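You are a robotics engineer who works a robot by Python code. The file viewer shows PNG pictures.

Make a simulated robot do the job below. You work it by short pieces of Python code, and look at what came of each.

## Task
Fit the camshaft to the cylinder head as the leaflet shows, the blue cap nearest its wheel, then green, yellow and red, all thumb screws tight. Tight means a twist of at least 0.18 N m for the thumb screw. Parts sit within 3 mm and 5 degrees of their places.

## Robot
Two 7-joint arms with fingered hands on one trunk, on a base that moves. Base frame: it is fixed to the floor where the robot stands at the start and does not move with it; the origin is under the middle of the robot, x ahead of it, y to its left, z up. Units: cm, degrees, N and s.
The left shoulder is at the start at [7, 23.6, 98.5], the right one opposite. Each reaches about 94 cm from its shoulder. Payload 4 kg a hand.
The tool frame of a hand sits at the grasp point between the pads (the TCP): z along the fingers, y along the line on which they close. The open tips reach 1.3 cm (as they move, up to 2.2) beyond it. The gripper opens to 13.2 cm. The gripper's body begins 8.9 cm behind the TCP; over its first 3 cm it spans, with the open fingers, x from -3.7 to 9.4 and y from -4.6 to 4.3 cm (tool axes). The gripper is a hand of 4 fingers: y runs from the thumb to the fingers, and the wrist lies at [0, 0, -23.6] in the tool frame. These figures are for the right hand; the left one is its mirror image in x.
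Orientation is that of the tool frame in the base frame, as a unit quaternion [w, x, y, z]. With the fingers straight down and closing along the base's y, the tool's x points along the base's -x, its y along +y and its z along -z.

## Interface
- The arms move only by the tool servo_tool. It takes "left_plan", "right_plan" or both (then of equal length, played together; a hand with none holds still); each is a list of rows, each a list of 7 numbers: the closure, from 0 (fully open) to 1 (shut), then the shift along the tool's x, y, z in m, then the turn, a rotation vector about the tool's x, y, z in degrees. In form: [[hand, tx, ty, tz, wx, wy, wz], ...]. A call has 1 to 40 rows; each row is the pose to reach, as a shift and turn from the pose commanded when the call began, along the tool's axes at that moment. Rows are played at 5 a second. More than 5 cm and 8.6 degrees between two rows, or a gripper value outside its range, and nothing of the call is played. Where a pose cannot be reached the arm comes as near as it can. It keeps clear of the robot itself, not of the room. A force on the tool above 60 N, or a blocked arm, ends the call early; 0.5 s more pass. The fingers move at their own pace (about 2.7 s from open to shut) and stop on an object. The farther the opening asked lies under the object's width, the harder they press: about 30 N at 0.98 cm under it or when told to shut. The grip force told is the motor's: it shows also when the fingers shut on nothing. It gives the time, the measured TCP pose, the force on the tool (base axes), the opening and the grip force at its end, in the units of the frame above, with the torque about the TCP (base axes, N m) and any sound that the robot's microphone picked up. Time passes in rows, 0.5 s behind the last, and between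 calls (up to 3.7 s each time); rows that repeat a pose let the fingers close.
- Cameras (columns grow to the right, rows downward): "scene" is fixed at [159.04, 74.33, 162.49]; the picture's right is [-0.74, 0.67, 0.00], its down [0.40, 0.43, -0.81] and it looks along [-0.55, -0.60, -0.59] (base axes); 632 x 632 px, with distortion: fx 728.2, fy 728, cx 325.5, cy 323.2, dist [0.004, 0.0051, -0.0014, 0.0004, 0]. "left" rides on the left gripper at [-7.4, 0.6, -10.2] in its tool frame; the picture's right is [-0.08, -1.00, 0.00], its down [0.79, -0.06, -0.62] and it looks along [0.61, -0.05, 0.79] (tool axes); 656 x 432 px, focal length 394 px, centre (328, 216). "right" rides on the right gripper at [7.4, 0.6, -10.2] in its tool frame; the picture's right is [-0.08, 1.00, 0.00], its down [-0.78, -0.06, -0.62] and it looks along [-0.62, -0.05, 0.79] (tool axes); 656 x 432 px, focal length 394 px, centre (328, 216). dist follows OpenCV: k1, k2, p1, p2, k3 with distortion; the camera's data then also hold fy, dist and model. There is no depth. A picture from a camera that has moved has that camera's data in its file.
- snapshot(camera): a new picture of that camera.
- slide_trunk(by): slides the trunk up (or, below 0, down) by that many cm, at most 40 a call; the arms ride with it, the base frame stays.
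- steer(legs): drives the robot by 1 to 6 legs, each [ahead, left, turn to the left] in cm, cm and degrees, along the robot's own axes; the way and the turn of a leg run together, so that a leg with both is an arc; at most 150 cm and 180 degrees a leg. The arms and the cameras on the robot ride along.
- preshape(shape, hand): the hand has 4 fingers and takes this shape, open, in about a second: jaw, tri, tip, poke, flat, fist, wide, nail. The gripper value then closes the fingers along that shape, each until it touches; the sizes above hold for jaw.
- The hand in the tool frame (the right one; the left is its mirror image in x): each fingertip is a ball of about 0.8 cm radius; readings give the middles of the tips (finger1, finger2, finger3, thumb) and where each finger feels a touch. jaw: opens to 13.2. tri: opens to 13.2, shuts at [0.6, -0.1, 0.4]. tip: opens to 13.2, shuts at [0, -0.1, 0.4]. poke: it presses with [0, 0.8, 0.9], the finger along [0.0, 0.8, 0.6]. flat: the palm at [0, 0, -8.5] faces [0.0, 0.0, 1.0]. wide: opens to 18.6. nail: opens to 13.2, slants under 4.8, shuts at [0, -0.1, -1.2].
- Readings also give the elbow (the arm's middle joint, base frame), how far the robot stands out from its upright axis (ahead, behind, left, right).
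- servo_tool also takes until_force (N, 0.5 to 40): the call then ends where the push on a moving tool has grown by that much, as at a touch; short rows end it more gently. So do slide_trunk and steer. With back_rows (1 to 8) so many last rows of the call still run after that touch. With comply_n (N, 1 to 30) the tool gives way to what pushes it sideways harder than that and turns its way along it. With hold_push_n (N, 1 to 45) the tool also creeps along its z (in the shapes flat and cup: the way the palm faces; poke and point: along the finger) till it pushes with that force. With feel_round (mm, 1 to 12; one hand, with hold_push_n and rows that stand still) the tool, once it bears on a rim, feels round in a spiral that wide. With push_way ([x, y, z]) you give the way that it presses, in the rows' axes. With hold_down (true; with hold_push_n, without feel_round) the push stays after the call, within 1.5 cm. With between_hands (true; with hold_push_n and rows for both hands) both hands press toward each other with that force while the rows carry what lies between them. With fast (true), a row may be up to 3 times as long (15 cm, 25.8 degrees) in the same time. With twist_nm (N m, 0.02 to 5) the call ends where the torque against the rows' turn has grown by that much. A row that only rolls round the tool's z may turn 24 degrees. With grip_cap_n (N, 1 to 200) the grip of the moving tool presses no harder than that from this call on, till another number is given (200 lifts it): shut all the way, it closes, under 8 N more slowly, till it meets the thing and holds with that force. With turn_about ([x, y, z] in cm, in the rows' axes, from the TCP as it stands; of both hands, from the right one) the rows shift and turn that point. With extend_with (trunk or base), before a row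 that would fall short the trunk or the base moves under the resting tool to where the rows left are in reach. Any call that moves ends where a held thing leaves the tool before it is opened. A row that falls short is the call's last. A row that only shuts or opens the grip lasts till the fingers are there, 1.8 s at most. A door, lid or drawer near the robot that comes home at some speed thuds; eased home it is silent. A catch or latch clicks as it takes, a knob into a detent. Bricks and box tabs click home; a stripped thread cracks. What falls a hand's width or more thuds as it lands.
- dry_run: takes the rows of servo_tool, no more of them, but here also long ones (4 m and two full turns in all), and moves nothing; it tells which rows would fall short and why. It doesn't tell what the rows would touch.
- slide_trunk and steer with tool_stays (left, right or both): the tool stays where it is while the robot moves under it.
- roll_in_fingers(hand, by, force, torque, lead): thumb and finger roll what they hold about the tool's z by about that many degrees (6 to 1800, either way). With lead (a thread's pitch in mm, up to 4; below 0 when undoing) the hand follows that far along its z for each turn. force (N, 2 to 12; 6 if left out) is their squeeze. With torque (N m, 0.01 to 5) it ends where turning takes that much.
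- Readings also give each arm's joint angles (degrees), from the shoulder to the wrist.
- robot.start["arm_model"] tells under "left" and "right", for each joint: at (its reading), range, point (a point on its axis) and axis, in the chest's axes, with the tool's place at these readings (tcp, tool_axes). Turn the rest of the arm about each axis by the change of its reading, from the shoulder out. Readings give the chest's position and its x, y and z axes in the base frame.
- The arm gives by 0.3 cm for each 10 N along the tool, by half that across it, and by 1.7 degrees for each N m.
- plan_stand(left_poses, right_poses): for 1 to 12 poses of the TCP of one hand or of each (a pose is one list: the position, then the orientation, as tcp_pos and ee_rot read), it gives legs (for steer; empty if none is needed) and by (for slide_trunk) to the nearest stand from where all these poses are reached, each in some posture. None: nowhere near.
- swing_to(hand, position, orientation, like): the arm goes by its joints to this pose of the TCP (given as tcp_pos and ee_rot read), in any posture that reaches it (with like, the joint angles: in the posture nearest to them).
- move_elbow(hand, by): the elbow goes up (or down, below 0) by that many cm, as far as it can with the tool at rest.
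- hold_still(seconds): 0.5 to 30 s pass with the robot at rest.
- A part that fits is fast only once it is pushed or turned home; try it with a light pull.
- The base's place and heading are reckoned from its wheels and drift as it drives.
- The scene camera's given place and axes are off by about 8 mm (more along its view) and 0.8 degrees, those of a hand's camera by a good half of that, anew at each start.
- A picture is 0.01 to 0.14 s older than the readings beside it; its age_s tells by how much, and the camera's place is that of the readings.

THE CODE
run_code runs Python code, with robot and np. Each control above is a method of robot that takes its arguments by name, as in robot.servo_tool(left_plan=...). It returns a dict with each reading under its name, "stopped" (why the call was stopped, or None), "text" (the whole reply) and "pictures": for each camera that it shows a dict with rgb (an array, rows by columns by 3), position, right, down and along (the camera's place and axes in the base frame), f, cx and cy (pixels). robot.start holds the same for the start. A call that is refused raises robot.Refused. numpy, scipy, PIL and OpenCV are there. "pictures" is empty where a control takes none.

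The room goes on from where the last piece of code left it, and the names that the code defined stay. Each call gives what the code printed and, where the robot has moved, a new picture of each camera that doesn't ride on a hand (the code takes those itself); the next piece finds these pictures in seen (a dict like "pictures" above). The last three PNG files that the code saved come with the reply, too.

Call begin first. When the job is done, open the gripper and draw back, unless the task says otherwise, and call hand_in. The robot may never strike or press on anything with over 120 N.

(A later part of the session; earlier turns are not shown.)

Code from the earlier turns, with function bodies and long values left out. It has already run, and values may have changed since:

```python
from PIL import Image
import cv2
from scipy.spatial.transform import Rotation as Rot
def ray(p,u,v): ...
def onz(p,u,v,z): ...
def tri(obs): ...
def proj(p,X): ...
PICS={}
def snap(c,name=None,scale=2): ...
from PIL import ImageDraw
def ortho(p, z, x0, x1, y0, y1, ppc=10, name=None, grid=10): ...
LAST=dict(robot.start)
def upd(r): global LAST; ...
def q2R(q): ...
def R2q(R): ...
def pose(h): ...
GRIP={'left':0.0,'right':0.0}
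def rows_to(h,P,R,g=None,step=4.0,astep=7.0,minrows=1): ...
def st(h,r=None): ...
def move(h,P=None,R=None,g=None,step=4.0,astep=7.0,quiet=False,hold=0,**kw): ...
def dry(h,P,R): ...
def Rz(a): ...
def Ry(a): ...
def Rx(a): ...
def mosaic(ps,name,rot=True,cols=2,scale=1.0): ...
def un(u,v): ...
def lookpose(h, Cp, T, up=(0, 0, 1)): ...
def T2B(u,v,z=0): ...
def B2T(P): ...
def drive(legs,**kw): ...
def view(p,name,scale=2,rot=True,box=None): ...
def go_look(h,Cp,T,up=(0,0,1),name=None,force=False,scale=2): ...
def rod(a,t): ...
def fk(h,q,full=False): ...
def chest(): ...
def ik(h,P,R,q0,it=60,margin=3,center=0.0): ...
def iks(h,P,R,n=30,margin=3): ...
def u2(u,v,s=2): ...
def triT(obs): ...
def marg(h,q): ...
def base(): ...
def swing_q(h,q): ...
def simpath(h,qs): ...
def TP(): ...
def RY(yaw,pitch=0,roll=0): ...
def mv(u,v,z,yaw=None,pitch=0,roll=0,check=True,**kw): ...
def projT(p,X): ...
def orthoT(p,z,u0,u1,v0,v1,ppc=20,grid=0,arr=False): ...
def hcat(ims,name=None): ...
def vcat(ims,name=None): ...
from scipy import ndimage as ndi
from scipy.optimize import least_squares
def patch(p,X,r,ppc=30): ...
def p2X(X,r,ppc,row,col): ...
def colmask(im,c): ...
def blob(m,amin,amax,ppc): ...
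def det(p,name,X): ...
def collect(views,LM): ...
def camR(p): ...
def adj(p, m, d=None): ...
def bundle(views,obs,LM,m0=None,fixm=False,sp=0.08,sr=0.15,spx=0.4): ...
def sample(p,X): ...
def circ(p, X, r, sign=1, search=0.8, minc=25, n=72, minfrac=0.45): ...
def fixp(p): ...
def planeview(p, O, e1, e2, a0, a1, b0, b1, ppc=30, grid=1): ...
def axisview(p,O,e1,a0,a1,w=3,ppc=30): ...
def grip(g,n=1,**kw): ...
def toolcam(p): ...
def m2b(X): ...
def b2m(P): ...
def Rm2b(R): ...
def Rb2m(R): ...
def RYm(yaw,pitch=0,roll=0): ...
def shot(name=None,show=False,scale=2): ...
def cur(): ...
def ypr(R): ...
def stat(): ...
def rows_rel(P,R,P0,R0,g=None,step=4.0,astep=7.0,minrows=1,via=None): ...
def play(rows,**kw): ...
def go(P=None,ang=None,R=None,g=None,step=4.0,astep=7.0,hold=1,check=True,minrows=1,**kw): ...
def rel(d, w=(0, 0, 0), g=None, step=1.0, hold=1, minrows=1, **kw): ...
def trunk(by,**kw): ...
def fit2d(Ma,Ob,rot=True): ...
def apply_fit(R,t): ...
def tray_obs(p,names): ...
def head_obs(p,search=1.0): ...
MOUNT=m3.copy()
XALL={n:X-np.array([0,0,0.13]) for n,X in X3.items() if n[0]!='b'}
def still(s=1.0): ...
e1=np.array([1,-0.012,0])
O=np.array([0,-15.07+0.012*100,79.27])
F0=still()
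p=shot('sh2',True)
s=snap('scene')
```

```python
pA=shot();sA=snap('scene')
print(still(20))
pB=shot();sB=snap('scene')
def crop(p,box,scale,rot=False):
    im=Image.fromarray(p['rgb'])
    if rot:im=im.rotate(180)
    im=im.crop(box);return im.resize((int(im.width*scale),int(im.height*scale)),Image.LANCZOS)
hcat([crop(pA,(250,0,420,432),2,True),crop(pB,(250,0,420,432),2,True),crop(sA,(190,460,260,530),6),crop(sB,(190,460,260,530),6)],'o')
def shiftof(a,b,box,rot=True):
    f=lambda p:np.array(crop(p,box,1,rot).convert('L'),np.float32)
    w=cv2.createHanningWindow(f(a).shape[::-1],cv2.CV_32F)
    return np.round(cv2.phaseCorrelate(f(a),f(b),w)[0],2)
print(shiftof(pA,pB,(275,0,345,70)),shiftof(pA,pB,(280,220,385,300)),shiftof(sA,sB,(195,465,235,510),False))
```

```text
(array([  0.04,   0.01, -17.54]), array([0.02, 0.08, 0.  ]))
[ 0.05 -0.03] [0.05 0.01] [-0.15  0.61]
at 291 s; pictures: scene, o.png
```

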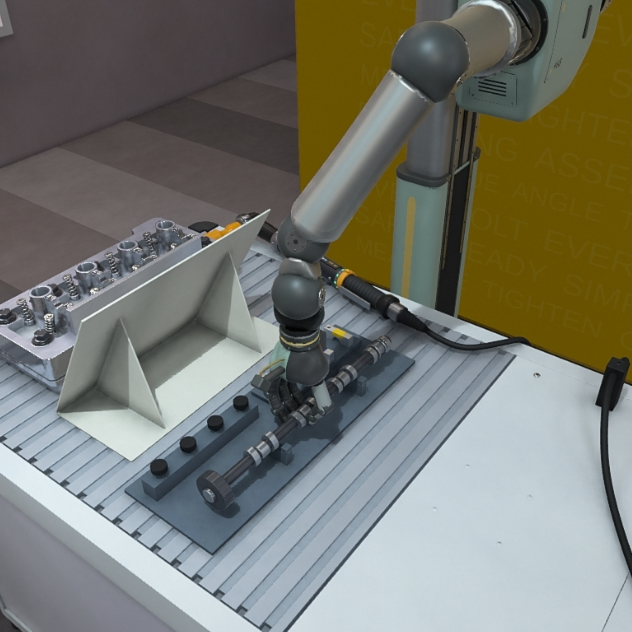

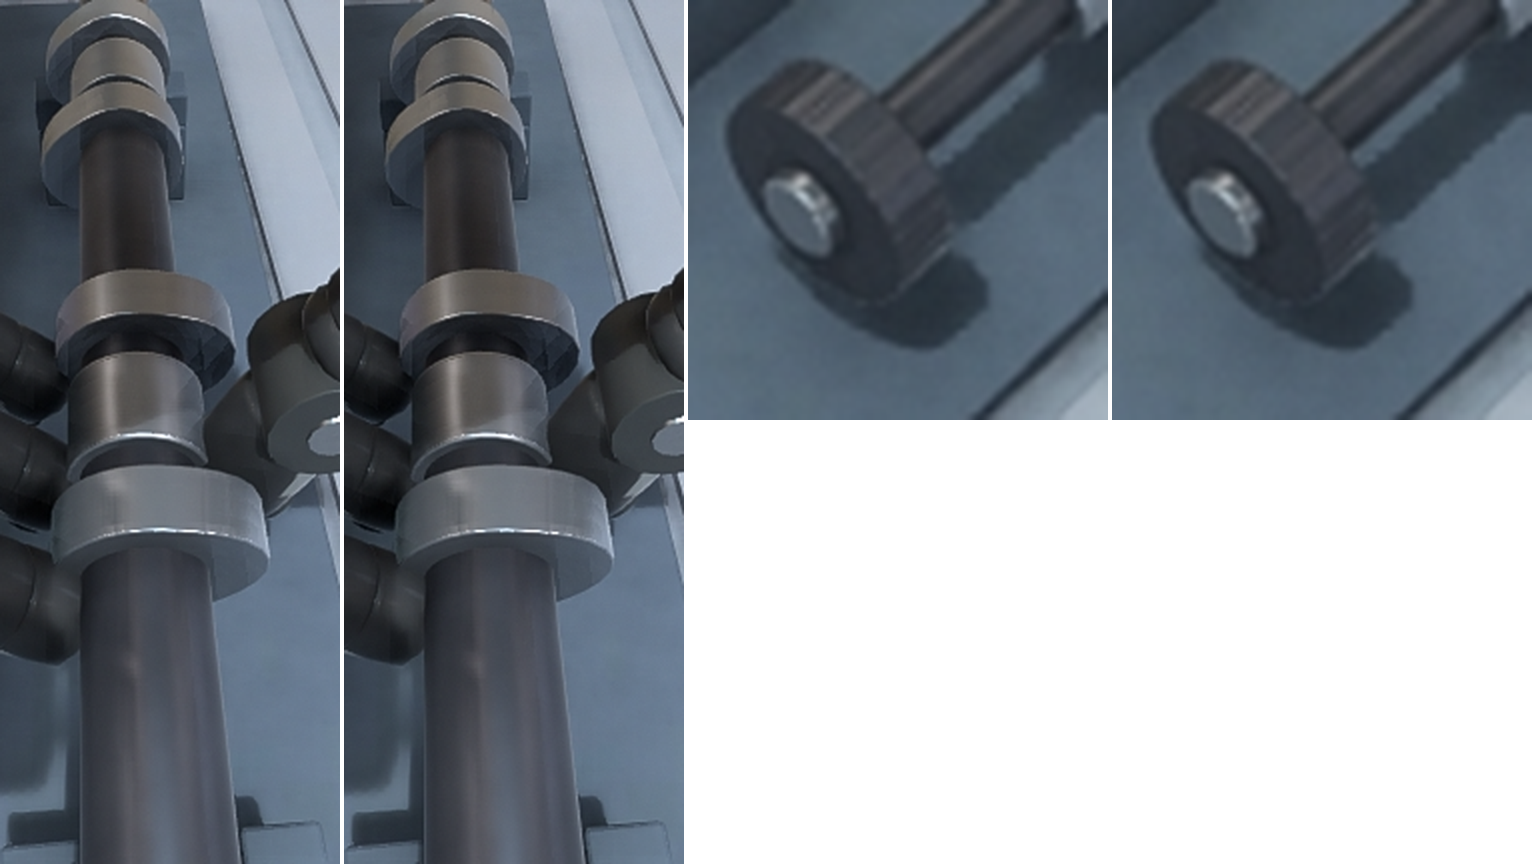

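```python
def smooth(P=None,ang=None,n=20,R=None,relative=False,check=True,**kw):
    P0,R0=cur()
    if ang is not None:R=RYm(*ang) if hasattr(ang,'__len__') else RYm(ang)
    if R is None:R=R0
    if P is None:P=P0
    elif relative:P=P0+np.array(P,float)
    d=R0.T@(np.array(P,float)-P0);w=Rot.from_matrix(R0.T@R).as_rotvec(degrees=True)
    ss=[0.5-0.5*np.cos(np.pi*i/n) for i in range(1,n+1)]
    rows=[[GRIP['right']]+list(map(float,d*s/100))+list(map(float,w*s)) for s in ss]
    if check:
        t=robot.dry_run(right_plan=rows)['text']
        if 'every row' not in t: raise RuntimeError('unreachable '+t.split('\n')[0])
    return play(rows+[rows[-1]],**kw)
def inhand():
    p=shot();print('slip px',shiftof(pB,p,(280,5,335,70)),shiftof(pB,p,(285,225,380,290)),'M',Rb2m(np.array(LAST['right_moment'])),'P',p['P']);return p
smooth([0,0,4],n=12,relative=True);inhand()
smooth([0,0,12],n=25,relative=True);p=inhand();view(p,'a');stat()
```

```text
slip px [-0.15 -0.42] [-1.59  0.12] M [-0.01  0.05 -0.01] P [103.9  -15.05  84.94]
slip px [ 0.   -1.25] [-0.13  1.04] M [-0.06  0.05 -0.05] P [104.11 -15.26  96.88]
P [104.11 -15.26  96.88] ypr [179.34   0.19   0.24] F [ -0.22   0.45 -19.  ] M [-0.06  0.05 -0.05] w 1.75 gf 29.9 q [-37 127 -94  92  47  27 -65] None
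at 299 s; pictures: scene, a.png
```

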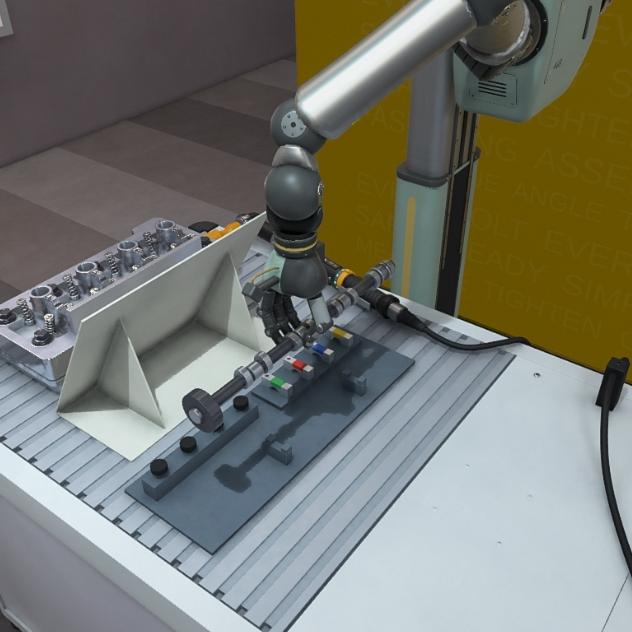

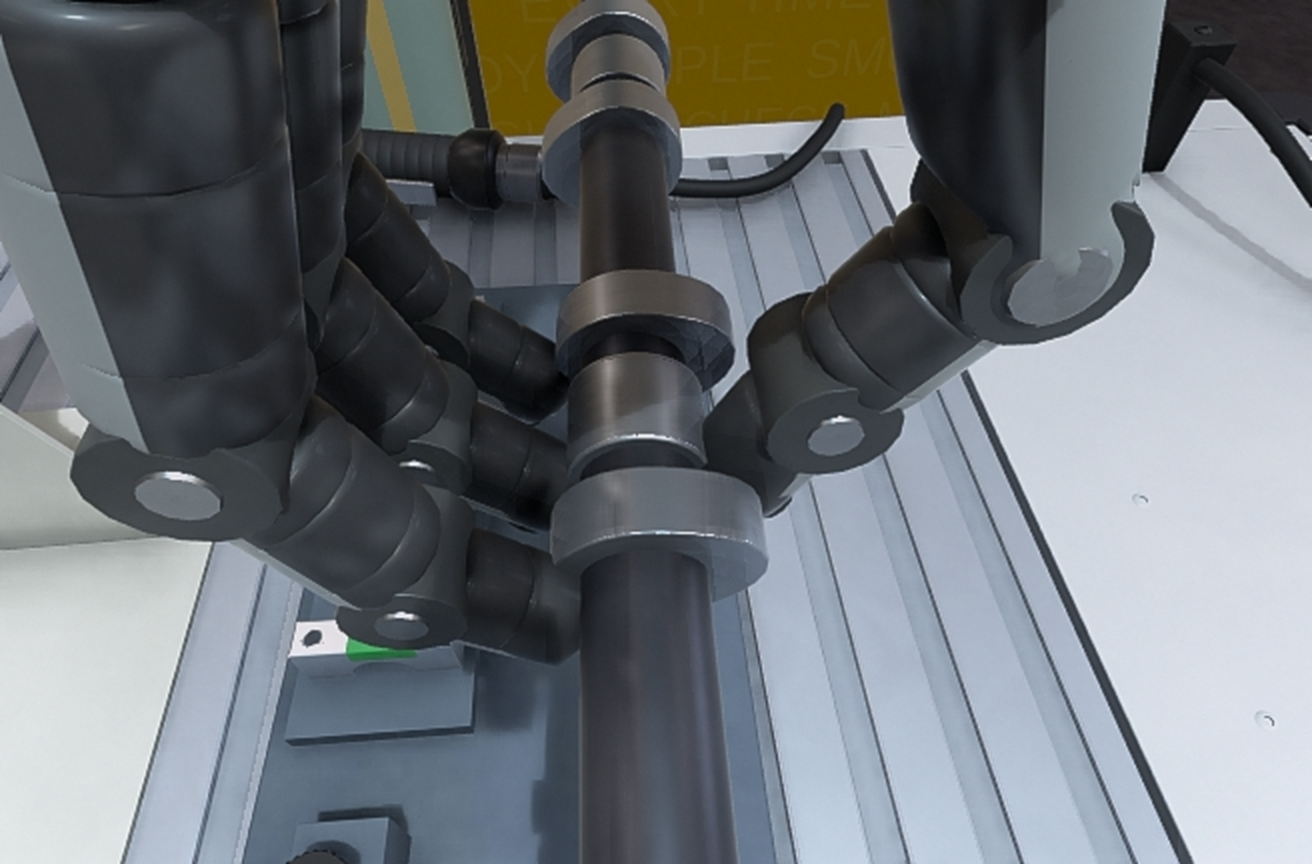

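```python
r=trunk(14,until_force=25);print(r['stopped'],r['time']);p=inhand();stat()
```

```text
None 308.1
slip px [ 0.15 -2.66] [6.92 2.52] M [-0.03  0.08  0.  ] P [104.15 -15.24 110.97]
P [104.15 -15.24 110.97] ypr [179.27   0.18   0.16] F [  0.26  -0.25 -18.  ] M [-0.03  0.08  0.  ] w 1.75 gf 29.8 q [-38 127 -94  92  48  27 -65] None
at 308 s; pictures: scene
```

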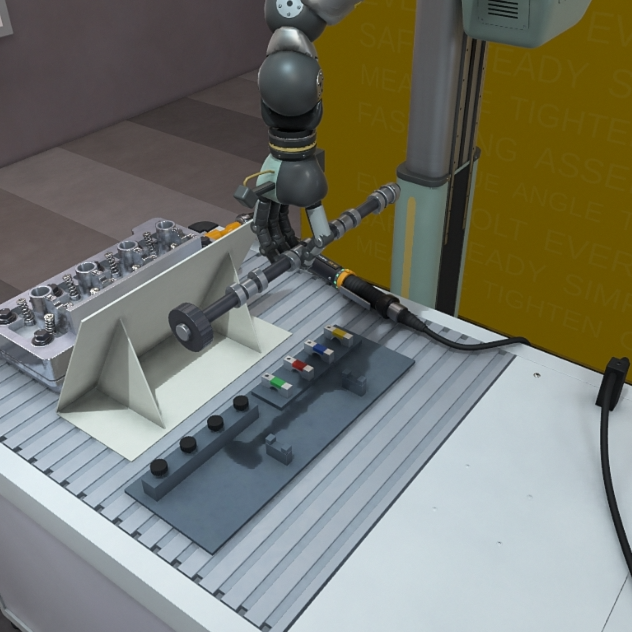

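```python
hcat([crop(pB,(250,0,420,432),2,True),crop(p,(250,0,420,432),2,True)],'o')
print(LAST['right_touch'],LAST['right_fingertips'])
```

```text
[[2.39, 1.04, 0.46], [-0.05, 1.13, 0.39], [-2.27, 1.32, 0.42], [-0.05, -1.22, 0.35]] [[2.34, 1.52, 0.58], [0.01, 1.59, 0.63], [-2.29, 1.76, 0.48], [-0.02, -1.81, 0.25]]
at 308 s; pictures: o.png
```

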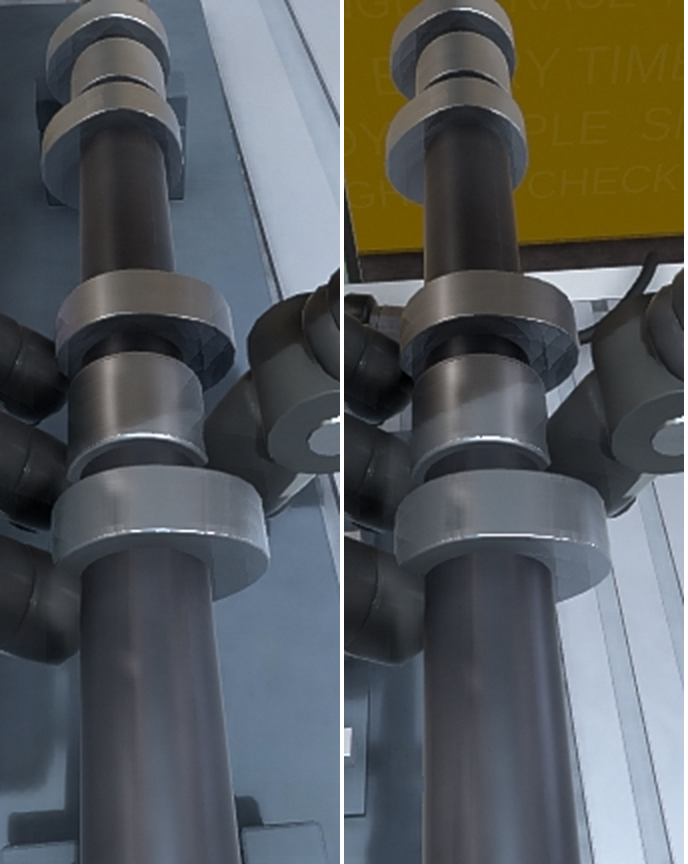

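```python
drive([[-8,0,0]],until_force=25);print(LAST['time']);p=inhand()
```

```text
base [33.73, -22.79, 101.7] T [ 28.51 -29.06] stop None
310.3
slip px [ 0.13 -1.6 ] [-0.29  1.23] M [-0.    0.04 -0.03] P [104.12 -23.25 110.94]
at 310 s; pictures: scene
```

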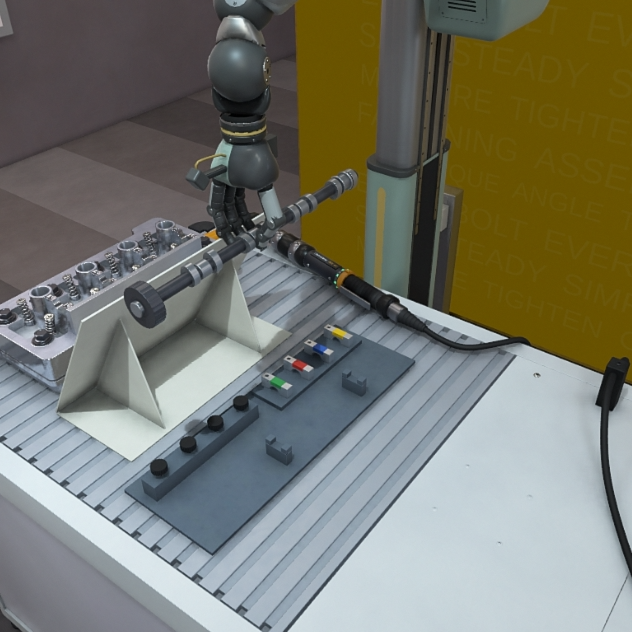

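```python
drive([[-38.5,0,0]],until_force=25);print(LAST['time']);p=inhand();view(p,'a')
r=trunk(-9,until_force=25);p=inhand();view(p,'b')
Ma,Ob=head_obs(p);print(Ma,Ob)
```

```text
base [41.31, -61.61, 101.8] T [ 28.2  -68.61] stop None
318.7
slip px [ 0.2  -2.01] [0.2  2.34] M [ 0.    0.07 -0.03] P [104.19 -62.66 111.01]
slip px [ 0.55 -3.01] [-4.35  4.7 ] M [ 0.02  0.07 -0.03] P [104.4  -62.65 101.8 ]
[array([ 82.87, -67.3 ,  89.2 ]), array([103.34, -67.25,  89.34])] [array([ 82.86, -67.85,  89.2 ]), array([103.37, -67.7 ,  89.34])]
at 325 s; pictures: scene, a.png, b.png
```

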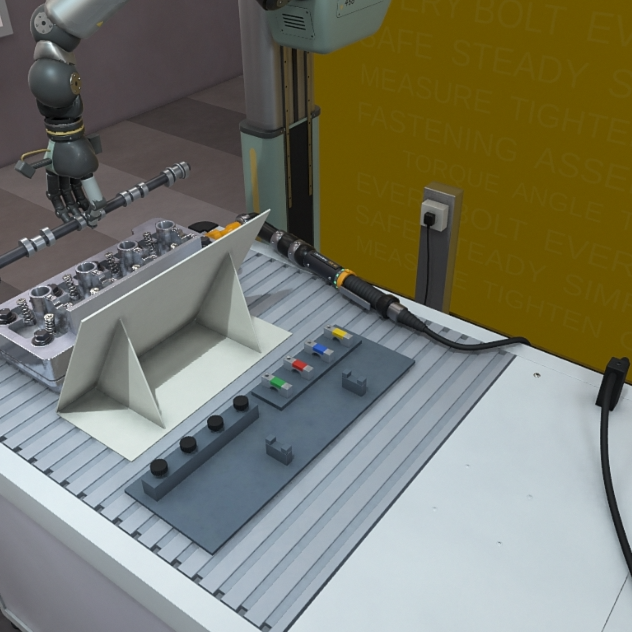

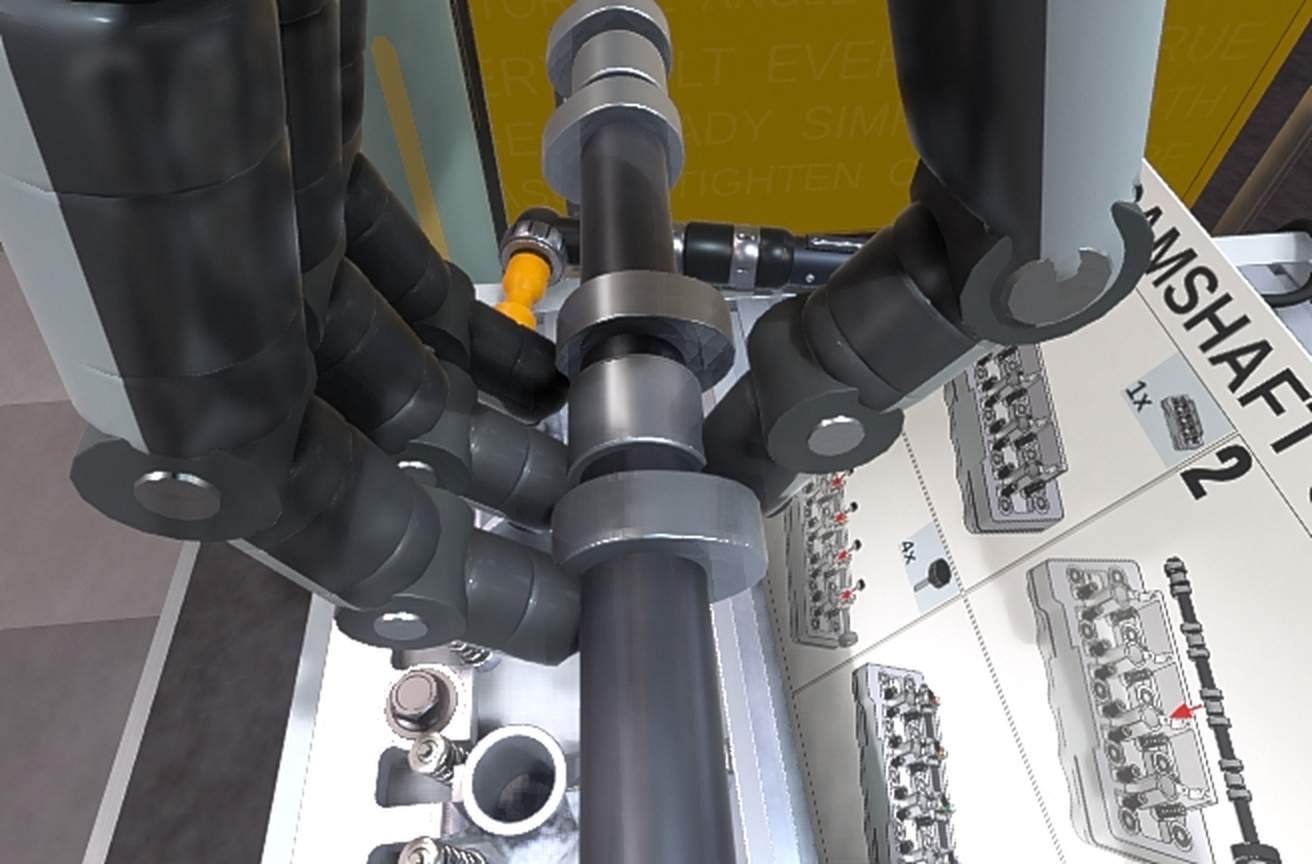

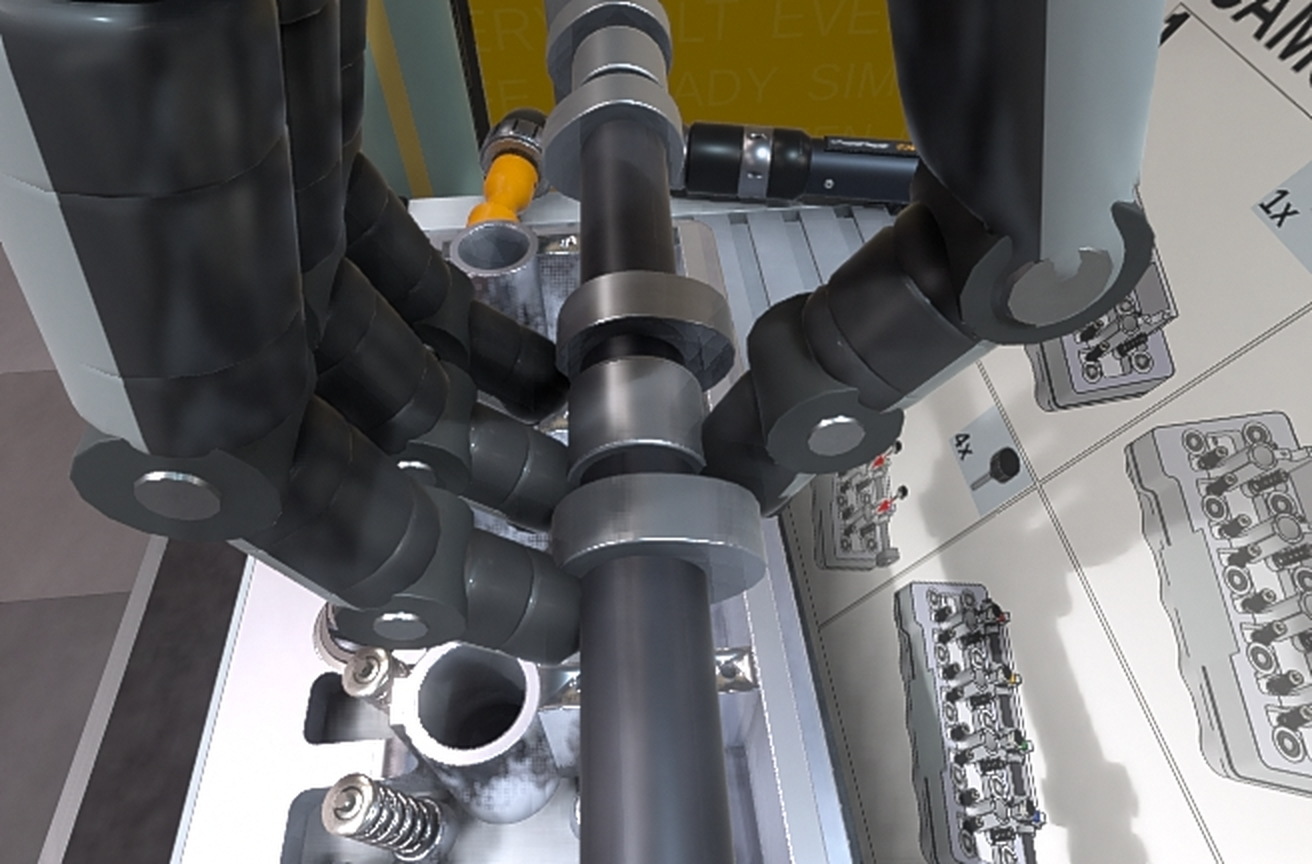

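```python
apply_fit(*fit2d(Ma,Ob))
def shaft_pts(x,C,r_core=0.95,r_j=1.175,hw=0.87):
    # x: journal-3 centre (u,v,z), yaw, pitch (wheel down +), C camera position ; returns points and tangents
    R=Rz(x[3])@Ry(x[4]);c=np.array(x[:3]);a=R[:,0];pts=[];tan=[];lab=[]
    d=C-c;n=np.cross(d,a);n/=np.linalg.norm(n);m=np.cross(a,n);m*=np.sign(m@d);D=d@m
    def sil(s,r,sg):
        k=r/D;return c+a*s+r*(sg*np.sqrt(1-k*k)*n+k*m)
    for s in list(np.arange(3.6,6.2,0.3))+list(np.arange(-7.2,-4.9,0.3)):
        for sg in(-1,1):pts.append(sil(s,r_core,sg));tan.append(a);lab.append('core')
    for s in(hw,-hw,hw-10.23,-hw-10.23):
        for t in np.radians(np.arange(-40,41,10)):
            pts.append(c+a*s+r_j*(np.cos(t)*m+np.sin(t)*n));tan.append(-np.sin(t)*m+np.cos(t)*n);lab.append('j%.1f'%s)
    return np.array(pts),np.array(tan),lab
def overlay(p,pts,box,scale=4,name=None,col=(255,0,0),extra=None):
    im=crop(p,box,scale,True);d=ImageDraw.Draw(im)
    for P_,c_ in [(pts,col)]+([(extra,(0,255,0))] if extra is not None else []):
        for u,v in projT(p,P_):
            x=(655-u+0.5-box[0])*scale;y=(431-v+0.5-box[1])*scale;d.ellipse([x-1.2,y-1.2,x+1.2,y+1.2],fill=c_)
    if name:im.save(name+'.png')
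    return im
p4=adj(PICS['sh4'],MOUNT)
pn=shot()
x4=[103.5,-15.11,79.27,-0.7,0]
xn=list(pn['P']+np.array([-0.45,0.05,-0.35]))+[-0.7,2]
hcat([overlay(p4,shaft_pts(x4,B2T(p4['position']))[0],(260,60,400,432),3),overlay(pn,shaft_pts(xn,B2T(pn['position']))[0],(260,0,400,432),3)],'o');print(xn,ypr(pn['R']))
```

```text
fit: rot 0.28 shift at centre [ 0.01 -0.51  0.  ] res [0.02 0.02]
[np.float64(103.95995830000662), np.float64(-62.1447412552918), np.float64(101.45286263241633), -0.7, 2] [178.95   0.14   0.21]
at 325 s; pictures: o.png
```

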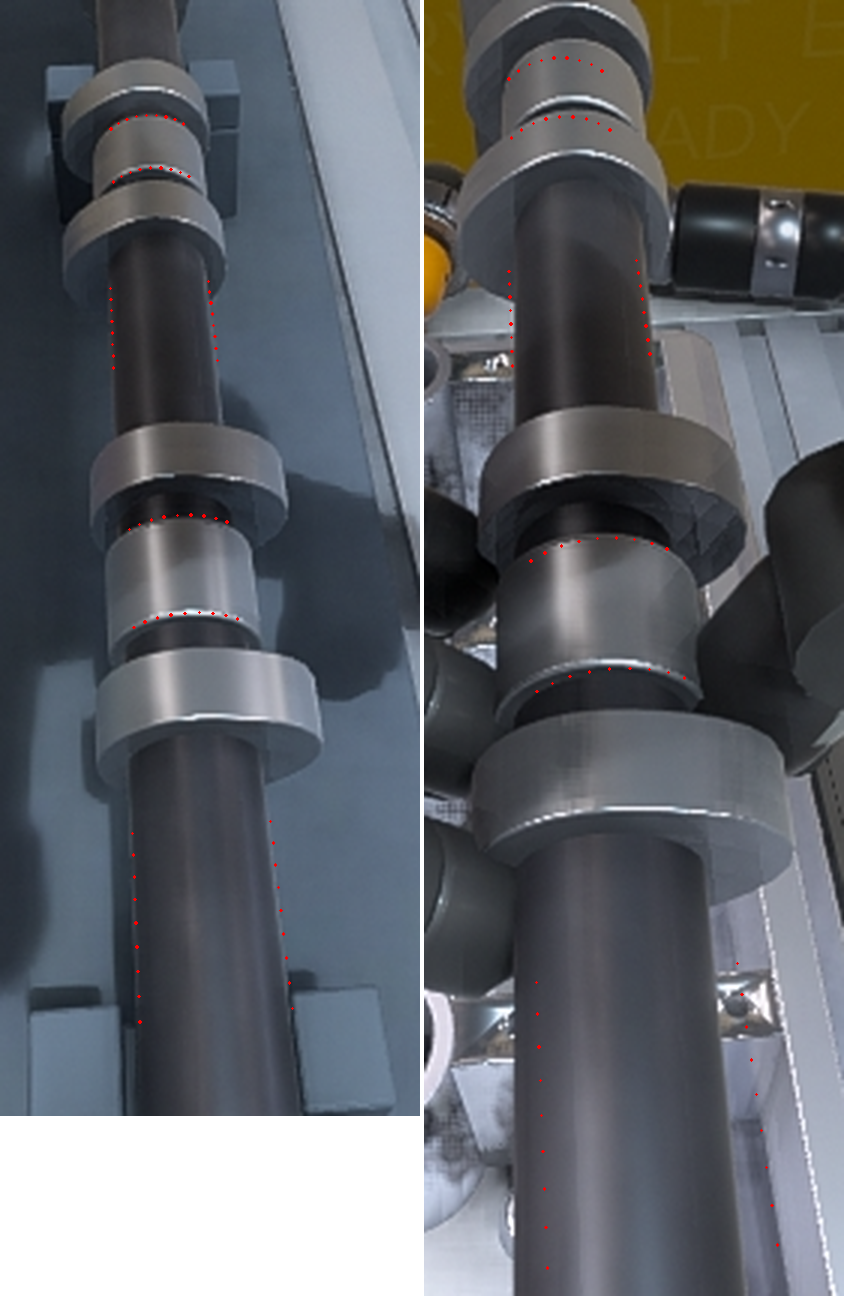

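```python
def gray(p): return p['rgb'].astype(np.float32)
def prof(img,uv,nrm,rng,st=0.25):
    t=np.arange(-rng,rng+1e-6,st);q=(uv[:,None,:]+nrm[:,None,:]*t[None,:,None]).astype(np.float32)
    return t,cv2.remap(img,q[...,0],q[...,1],cv2.INTER_CUBIC,borderMode=cv2.BORDER_REPLICATE)
def fit_shaft(p,x,rngs=(6,3,2),show=None):
    C=B2T(p['position']);img=gray(p);x=np.array(x,float)
    for rng in rngs:
        pts,tan,lab=shaft_pts(x,C);uv=projT(p,pts);tt=projT(p,pts+0.05*tan)-uv;tt/=np.linalg.norm(tt,axis=1)[:,None];nr=np.stack([-tt[:,1],tt[:,0]],1)
        lab=np.array(lab);arc=lab!='core';nr[arc]*=-np.sign(nr[arc,1:2])  # toward the wheel (up in raw picture)
        t,S=prof(img,uv,nr,rng);G=S.mean(-1)
        d=ndi.gaussian_filter1d(S,2,axis=1,order=1);sc=np.linalg.norm(d,axis=-1)
        far=(lab=='j-0.9')|(lab=='j-11.1');near=(lab=='j0.9')|(lab=='j-9.4')
        sc[far]=d.mean(-1)[far];sc[near]=ndi.gaussian_filter1d(G,1,axis=1)[near]
        off=t[sc.argmax(1)];off[far]-=0.7
        ok=(uv[:,1]>2)&(uv[:,1]<429);tg=uv+nr*off[:,None]
        f=lambda y:((projT(p,shaft_pts(y,C)[0])-tg)*nr).sum(1)[ok]
        s=least_squares(f,x,loss='cauchy',f_scale=0.5);x=s.x
    print('shaft',x,'inl',(np.abs(s.fun)<0.7).mean().round(2))
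    return x
x4=fit_shaft(p4,x4,(3,2))
xn=fit_shaft(pn,[103.93,-62.25,101.42,-3.0,4.2])
hcat([overlay(p4,shaft_pts(x4,B2T(p4['position']))[0],(260,60,400,432),3),overlay(pn,shaft_pts(xn,B2T(pn['position']))[0],(260,0,400,432),3)],'o');print(pn['P'])
```

```text
shaft [103.11 -15.13  78.75  -0.61   1.74] inl 0.86
shaft [103.81 -62.25 101.43  -2.42   3.58] inl 0.89
[104.41 -62.19 101.8 ]
at 325 s; pictures: o.png
```

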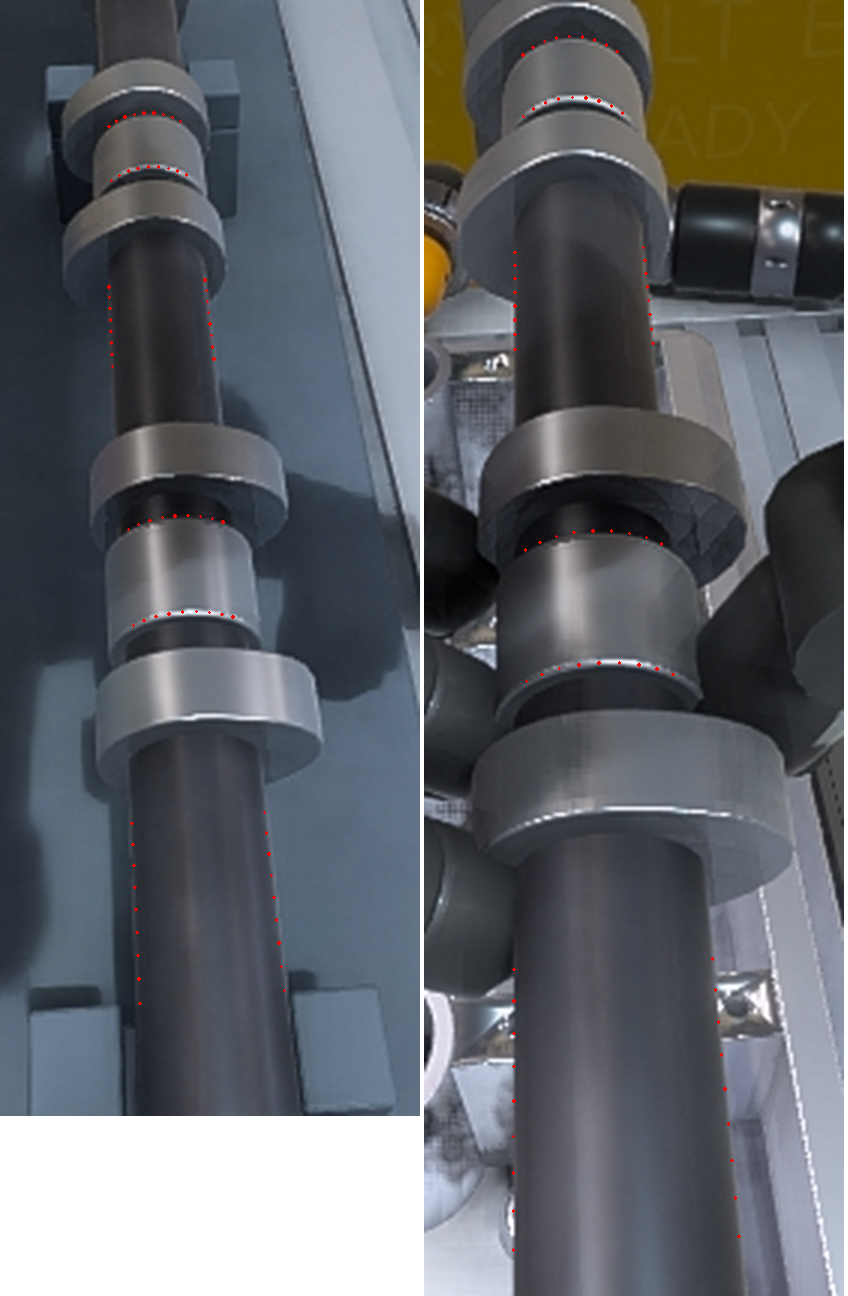

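```python
T0=XALL['t0'];T3=XALL['t3'];HYAW=np.degrees(np.arctan2(T3[1]-T0[1],T3[0]-T0[0]));print(HYAW,[XALL['t%d'%k] for k in range(4)])
ZPAD=89.2
def seat(k): 
    t=XALL['t%d'%k];return np.array([t[0],t[1]+5.44,ZPAD])
def shaft_in_tool(p,x):
    return p['R'].T@(np.array(x[:3])-p['P']),p['R'].T@Rz(x[3])@Ry(x[4])
def shaft_now(p,it):
    c=p['P']+p['R']@it[0];a=(p['R']@it[1])[:,0]
    return list(c)+[np.degrees(np.arctan2(a[1],a[0])),-np.degrees(np.arcsin(a[2]))]
def shaft_goal(p,x,c,yaw,pitch):
    Dm=Rz(yaw)@Ry(pitch)@(Rz(x[3])@Ry(x[4])).T
    return c+Dm@(p['P']-np.array(x[:3])),Dm@p['R']
IT=shaft_in_tool(pn,xn)
P,R=shaft_goal(pn,xn,seat(2)+[0,0,4.5],HYAW,-0.5)
smooth(P,R=R,n=22)
pn=shot('a',True);xn=fit_shaft(pn,shaft_now(pn,IT));print(shaft_in_tool(pn,xn)[0],IT[0],seat(2));stat()
Ma,Ob=head_obs(pn,0.4);print(Ma,Ob)
```

```text
0.15797896568524725 [array([ 82.87, -67.3 ,  89.2 ]), array([ 93.11, -67.26,  89.31]), array([103.34, -67.25,  89.34]), array([113.57, -67.21,  89.36])]
shaft [103.07 -61.8   93.7    0.04   0.49] inl 0.81
[-0.64  0.07  0.42] [-0.6   0.07  0.37] [103.34 -61.81  89.2 ]
P [103.67 -61.72  94.17] ypr [-178.57    4.18    0.34] F [ -0.29   0.06 -17.  ] M [-0.01  0.07 -0.02] w 1.73 gf 29.6 q [-44 122 -82  94  38  16 -71] None
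[] []
at 330 s; pictures: scene, a.png
```

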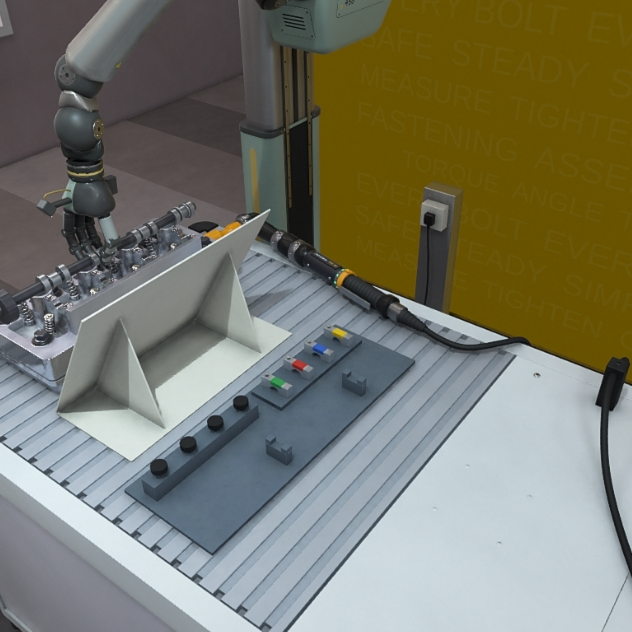

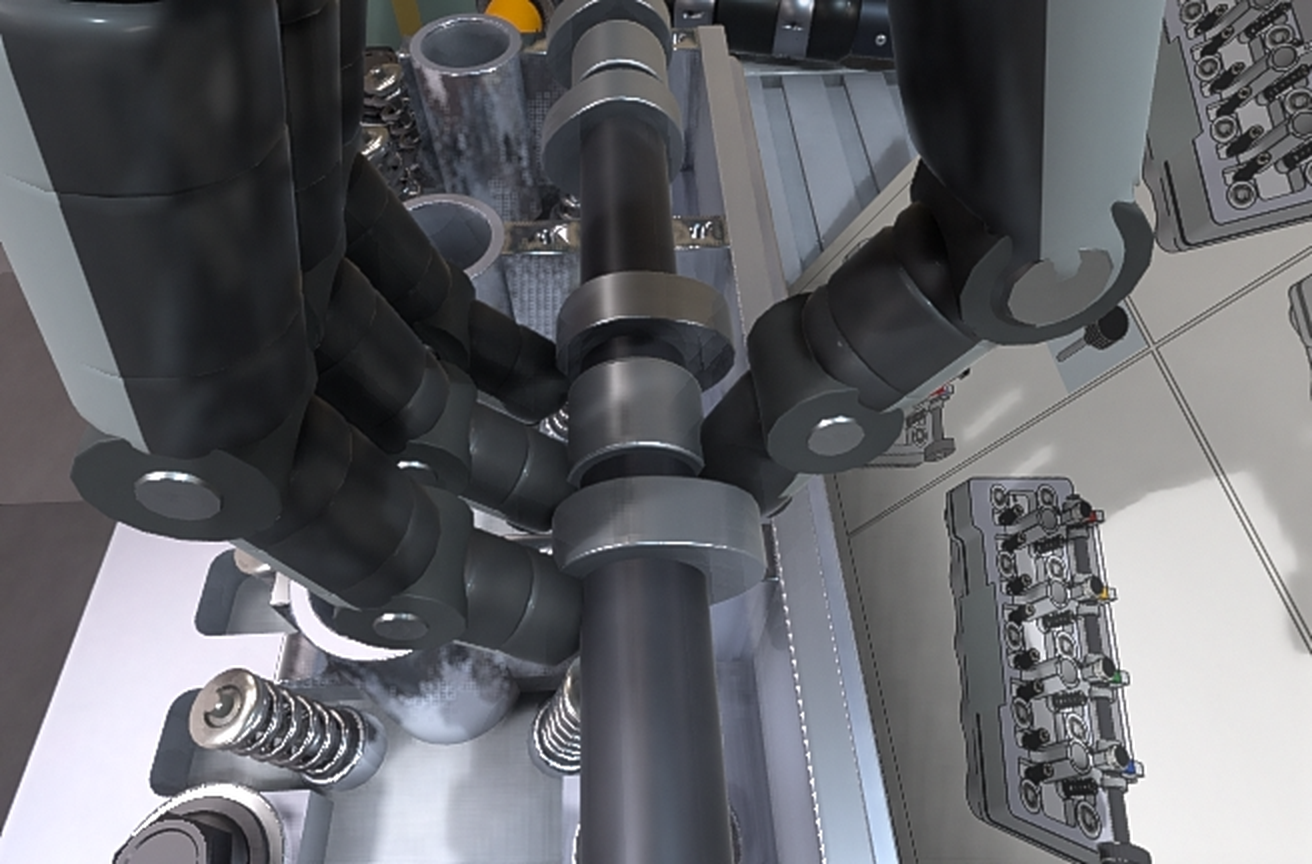

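```python
def head_pts():
    o=[]
    for k in range(4):
        t=XALL['t%d'%k]
        for a in np.radians(np.arange(0,360,20)):
            o.append([t[0]+1.6*np.cos(a),t[1]+1.6*np.sin(a),t[2]])
        for dv in(3.22,7.65):
            for a in np.radians(np.arange(0,360,90)):o.append([t[0]+0.27*np.cos(a),t[1]+dv+0.27*np.sin(a),ZPAD])
        for dv in np.arange(2.2,8.6,0.4):
            if 4.1<dv<6.8:continue
            for du in(-0.68,0.68):o.append([t[0]+du,t[1]+dv,ZPAD])
    for u in np.arange(82.2,114.3,1):
        o.append([u,T0[1]+8.47+(u-T0[0])*np.tan(np.radians(HYAW)),ZPAD])
    return np.array(o)
overlay(pn,shaft_pts(xn,B2T(pn['position']))[0],(140,0,420,350),4,'o',extra=head_pts());
```

```text
at 330 s; pictures: o.png
```

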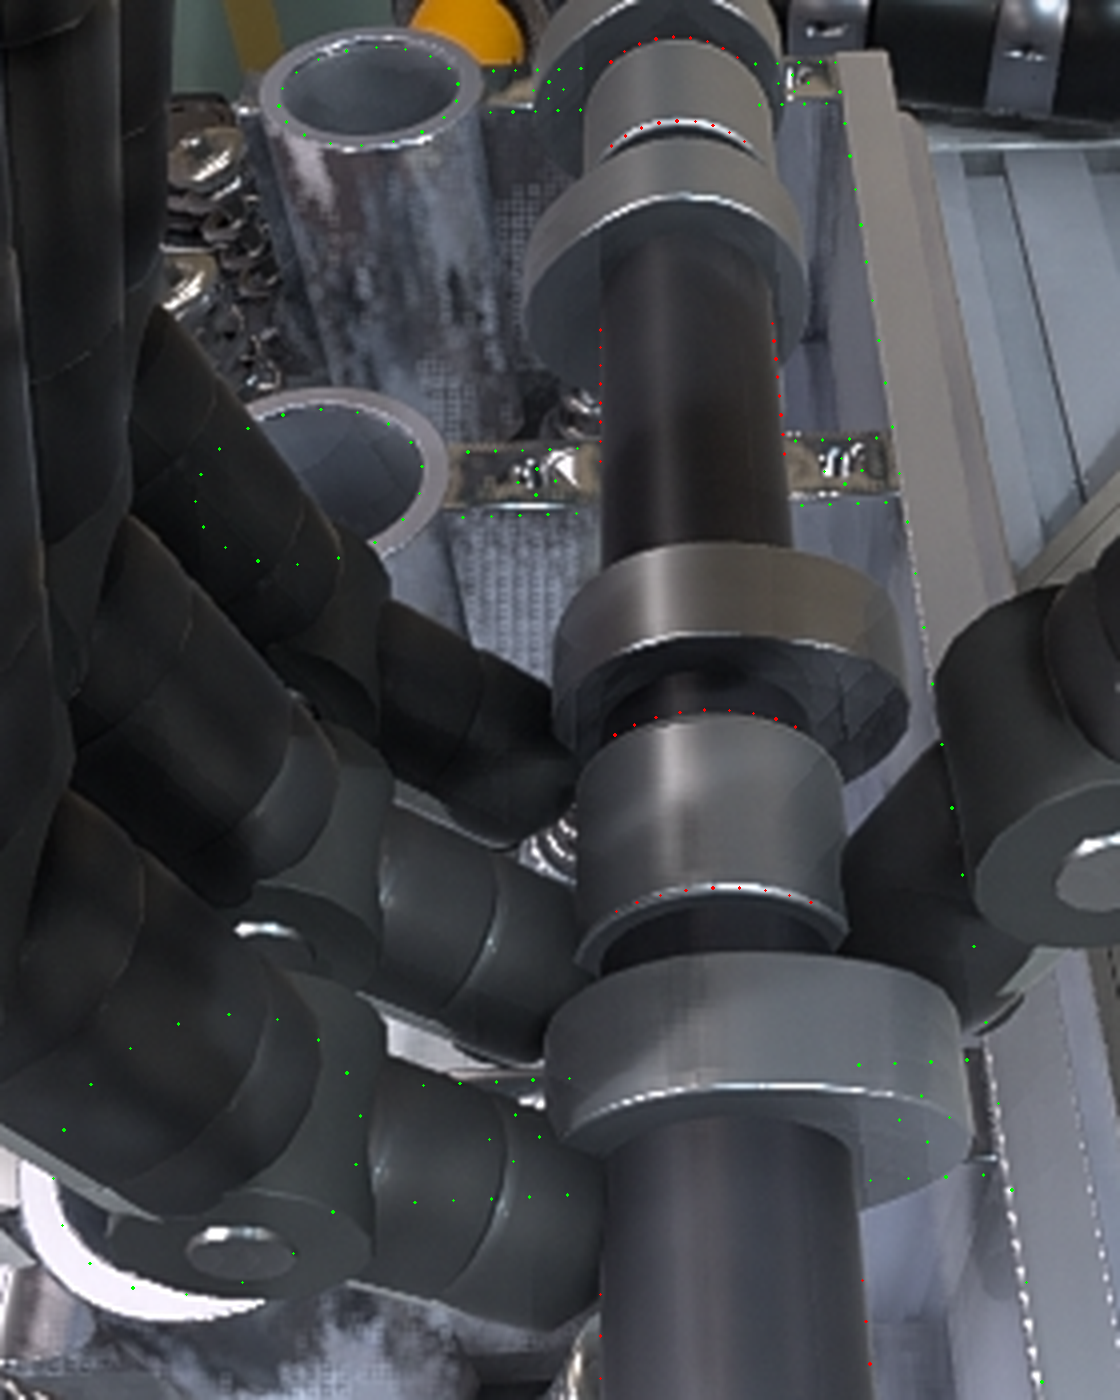

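```python
apply_fit(np.eye(3),np.array([-0.19,0,0]))
def reshaft(show=True):
    global pn,xn,IT
    pn=shot();xn=fit_shaft(pn,shaft_now(pn,IT));IT=shaft_in_tool(pn,xn)
    print('in tool',IT[0],'rel seat',np.array(xn[:3])-seat(2),'collar h',xn[2]-ZPAD+20.46*np.tan(np.radians(xn[4])),'F',Rb2m(np.array(LAST['right_wrist_force'])),'M',Rb2m(np.array(LAST['right_moment'])))
    if show:overlay(pn,shaft_pts(xn,B2T(pn['position']))[0],(140,0,420,350),3,'o',extra=head_pts())
IT=shaft_in_tool(pn,xn);reshaft(False)
P,R=shaft_goal(pn,xn,seat(2)+[0,0,2.3],HYAW,-2.8)
smooth(P,R=R,n=14);reshaft()
view(snap('scene'),'sc',5,rot=False,box=(0,190,220,350))
```

```text
shaft [103.27 -61.8   93.71   0.05   0.46] inl 0.81
in tool [-0.62  0.07  0.41] rel seat [-0.06  0.    4.51] collar h 4.679476401218511 F [ -0.29   0.06 -17.  ] M [-0.01  0.07 -0.02]
shaft [103.47 -61.84  91.59   0.05  -2.64] inl 0.8
in tool [-0.61  0.07  0.41] rel seat [ 0.13 -0.03  2.39] collar h 1.452535277584548 F [ -0.55  -0.19 -17.8 ] M [0.   0.06 0.03]
at 333 s; pictures: scene, o.png, sc.png
```

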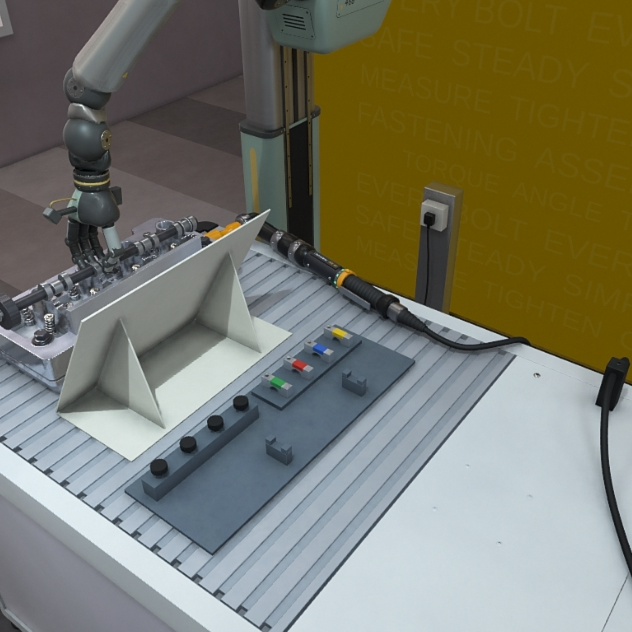

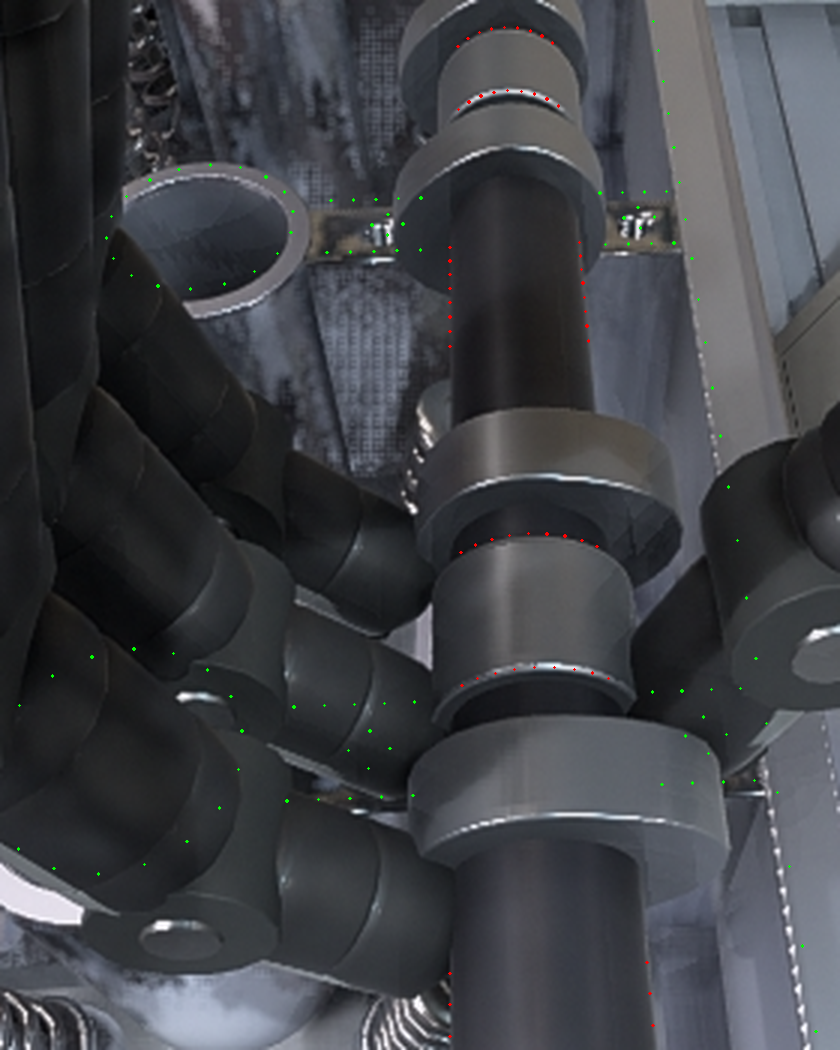

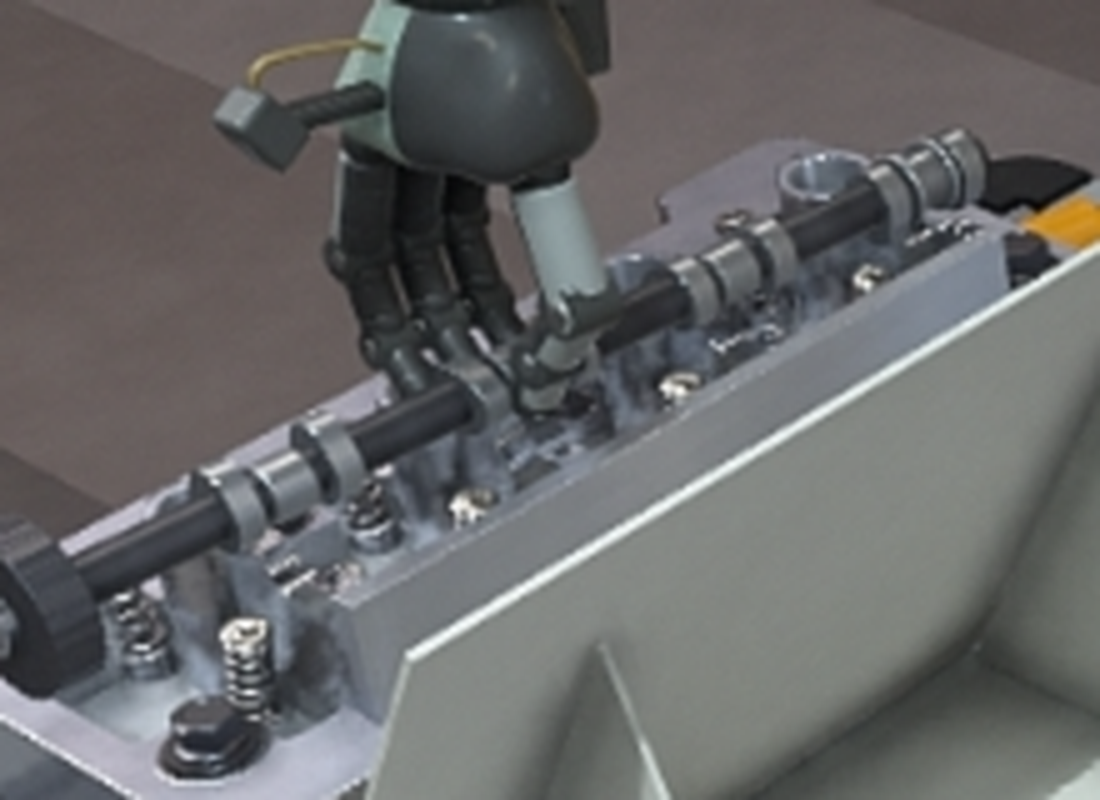

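```python
rel([0.03,-0.05,-0.7],step=0.15);reshaft();print(still(0.5))
a=Image.open('o.png').copy()
rel([0,0,-0.45],step=0.15);reshaft();print(still(0.5),LAST['right_touch'])
hcat([a,Image.open('o.png')],'o')
view(snap('scene'),'sc',5,rot=False,box=(0,190,220,350))
```

```text
shaft [103.49 -61.83  91.01  -0.07  -2.24] inl 0.83
in tool [-0.53  0.06  0.34] rel seat [ 0.15 -0.02  1.81] collar h 1.005885539205744 F [ -0.9    0.59 -17.4 ] M [-0.02  0.04 -0.03]
(array([ -0.06,   0.35, -17.29]), array([-0.02,  0.07, -0.03]))
shaft [103.52 -61.98  90.44  -0.07  -0.99] inl 0.85
in tool [-0.55  0.06  0.36] rel seat [ 0.18 -0.18  1.24] collar h 0.883111049300425 F [ -0.45   0.3  -16.8 ] M [ 0.    0.11 -0.07]
(array([ -0.39,   0.39, -17.5 ]), array([-0.02,  0.  , -0.01])) [[2.32, 1.1, 0.59], [-0.01, 1.07, 0.59], [-2.35, 1.25, 0.4], [-0.07, -1.18, 0.32]]
at 337 s; pictures: scene, o.png, sc.png
```

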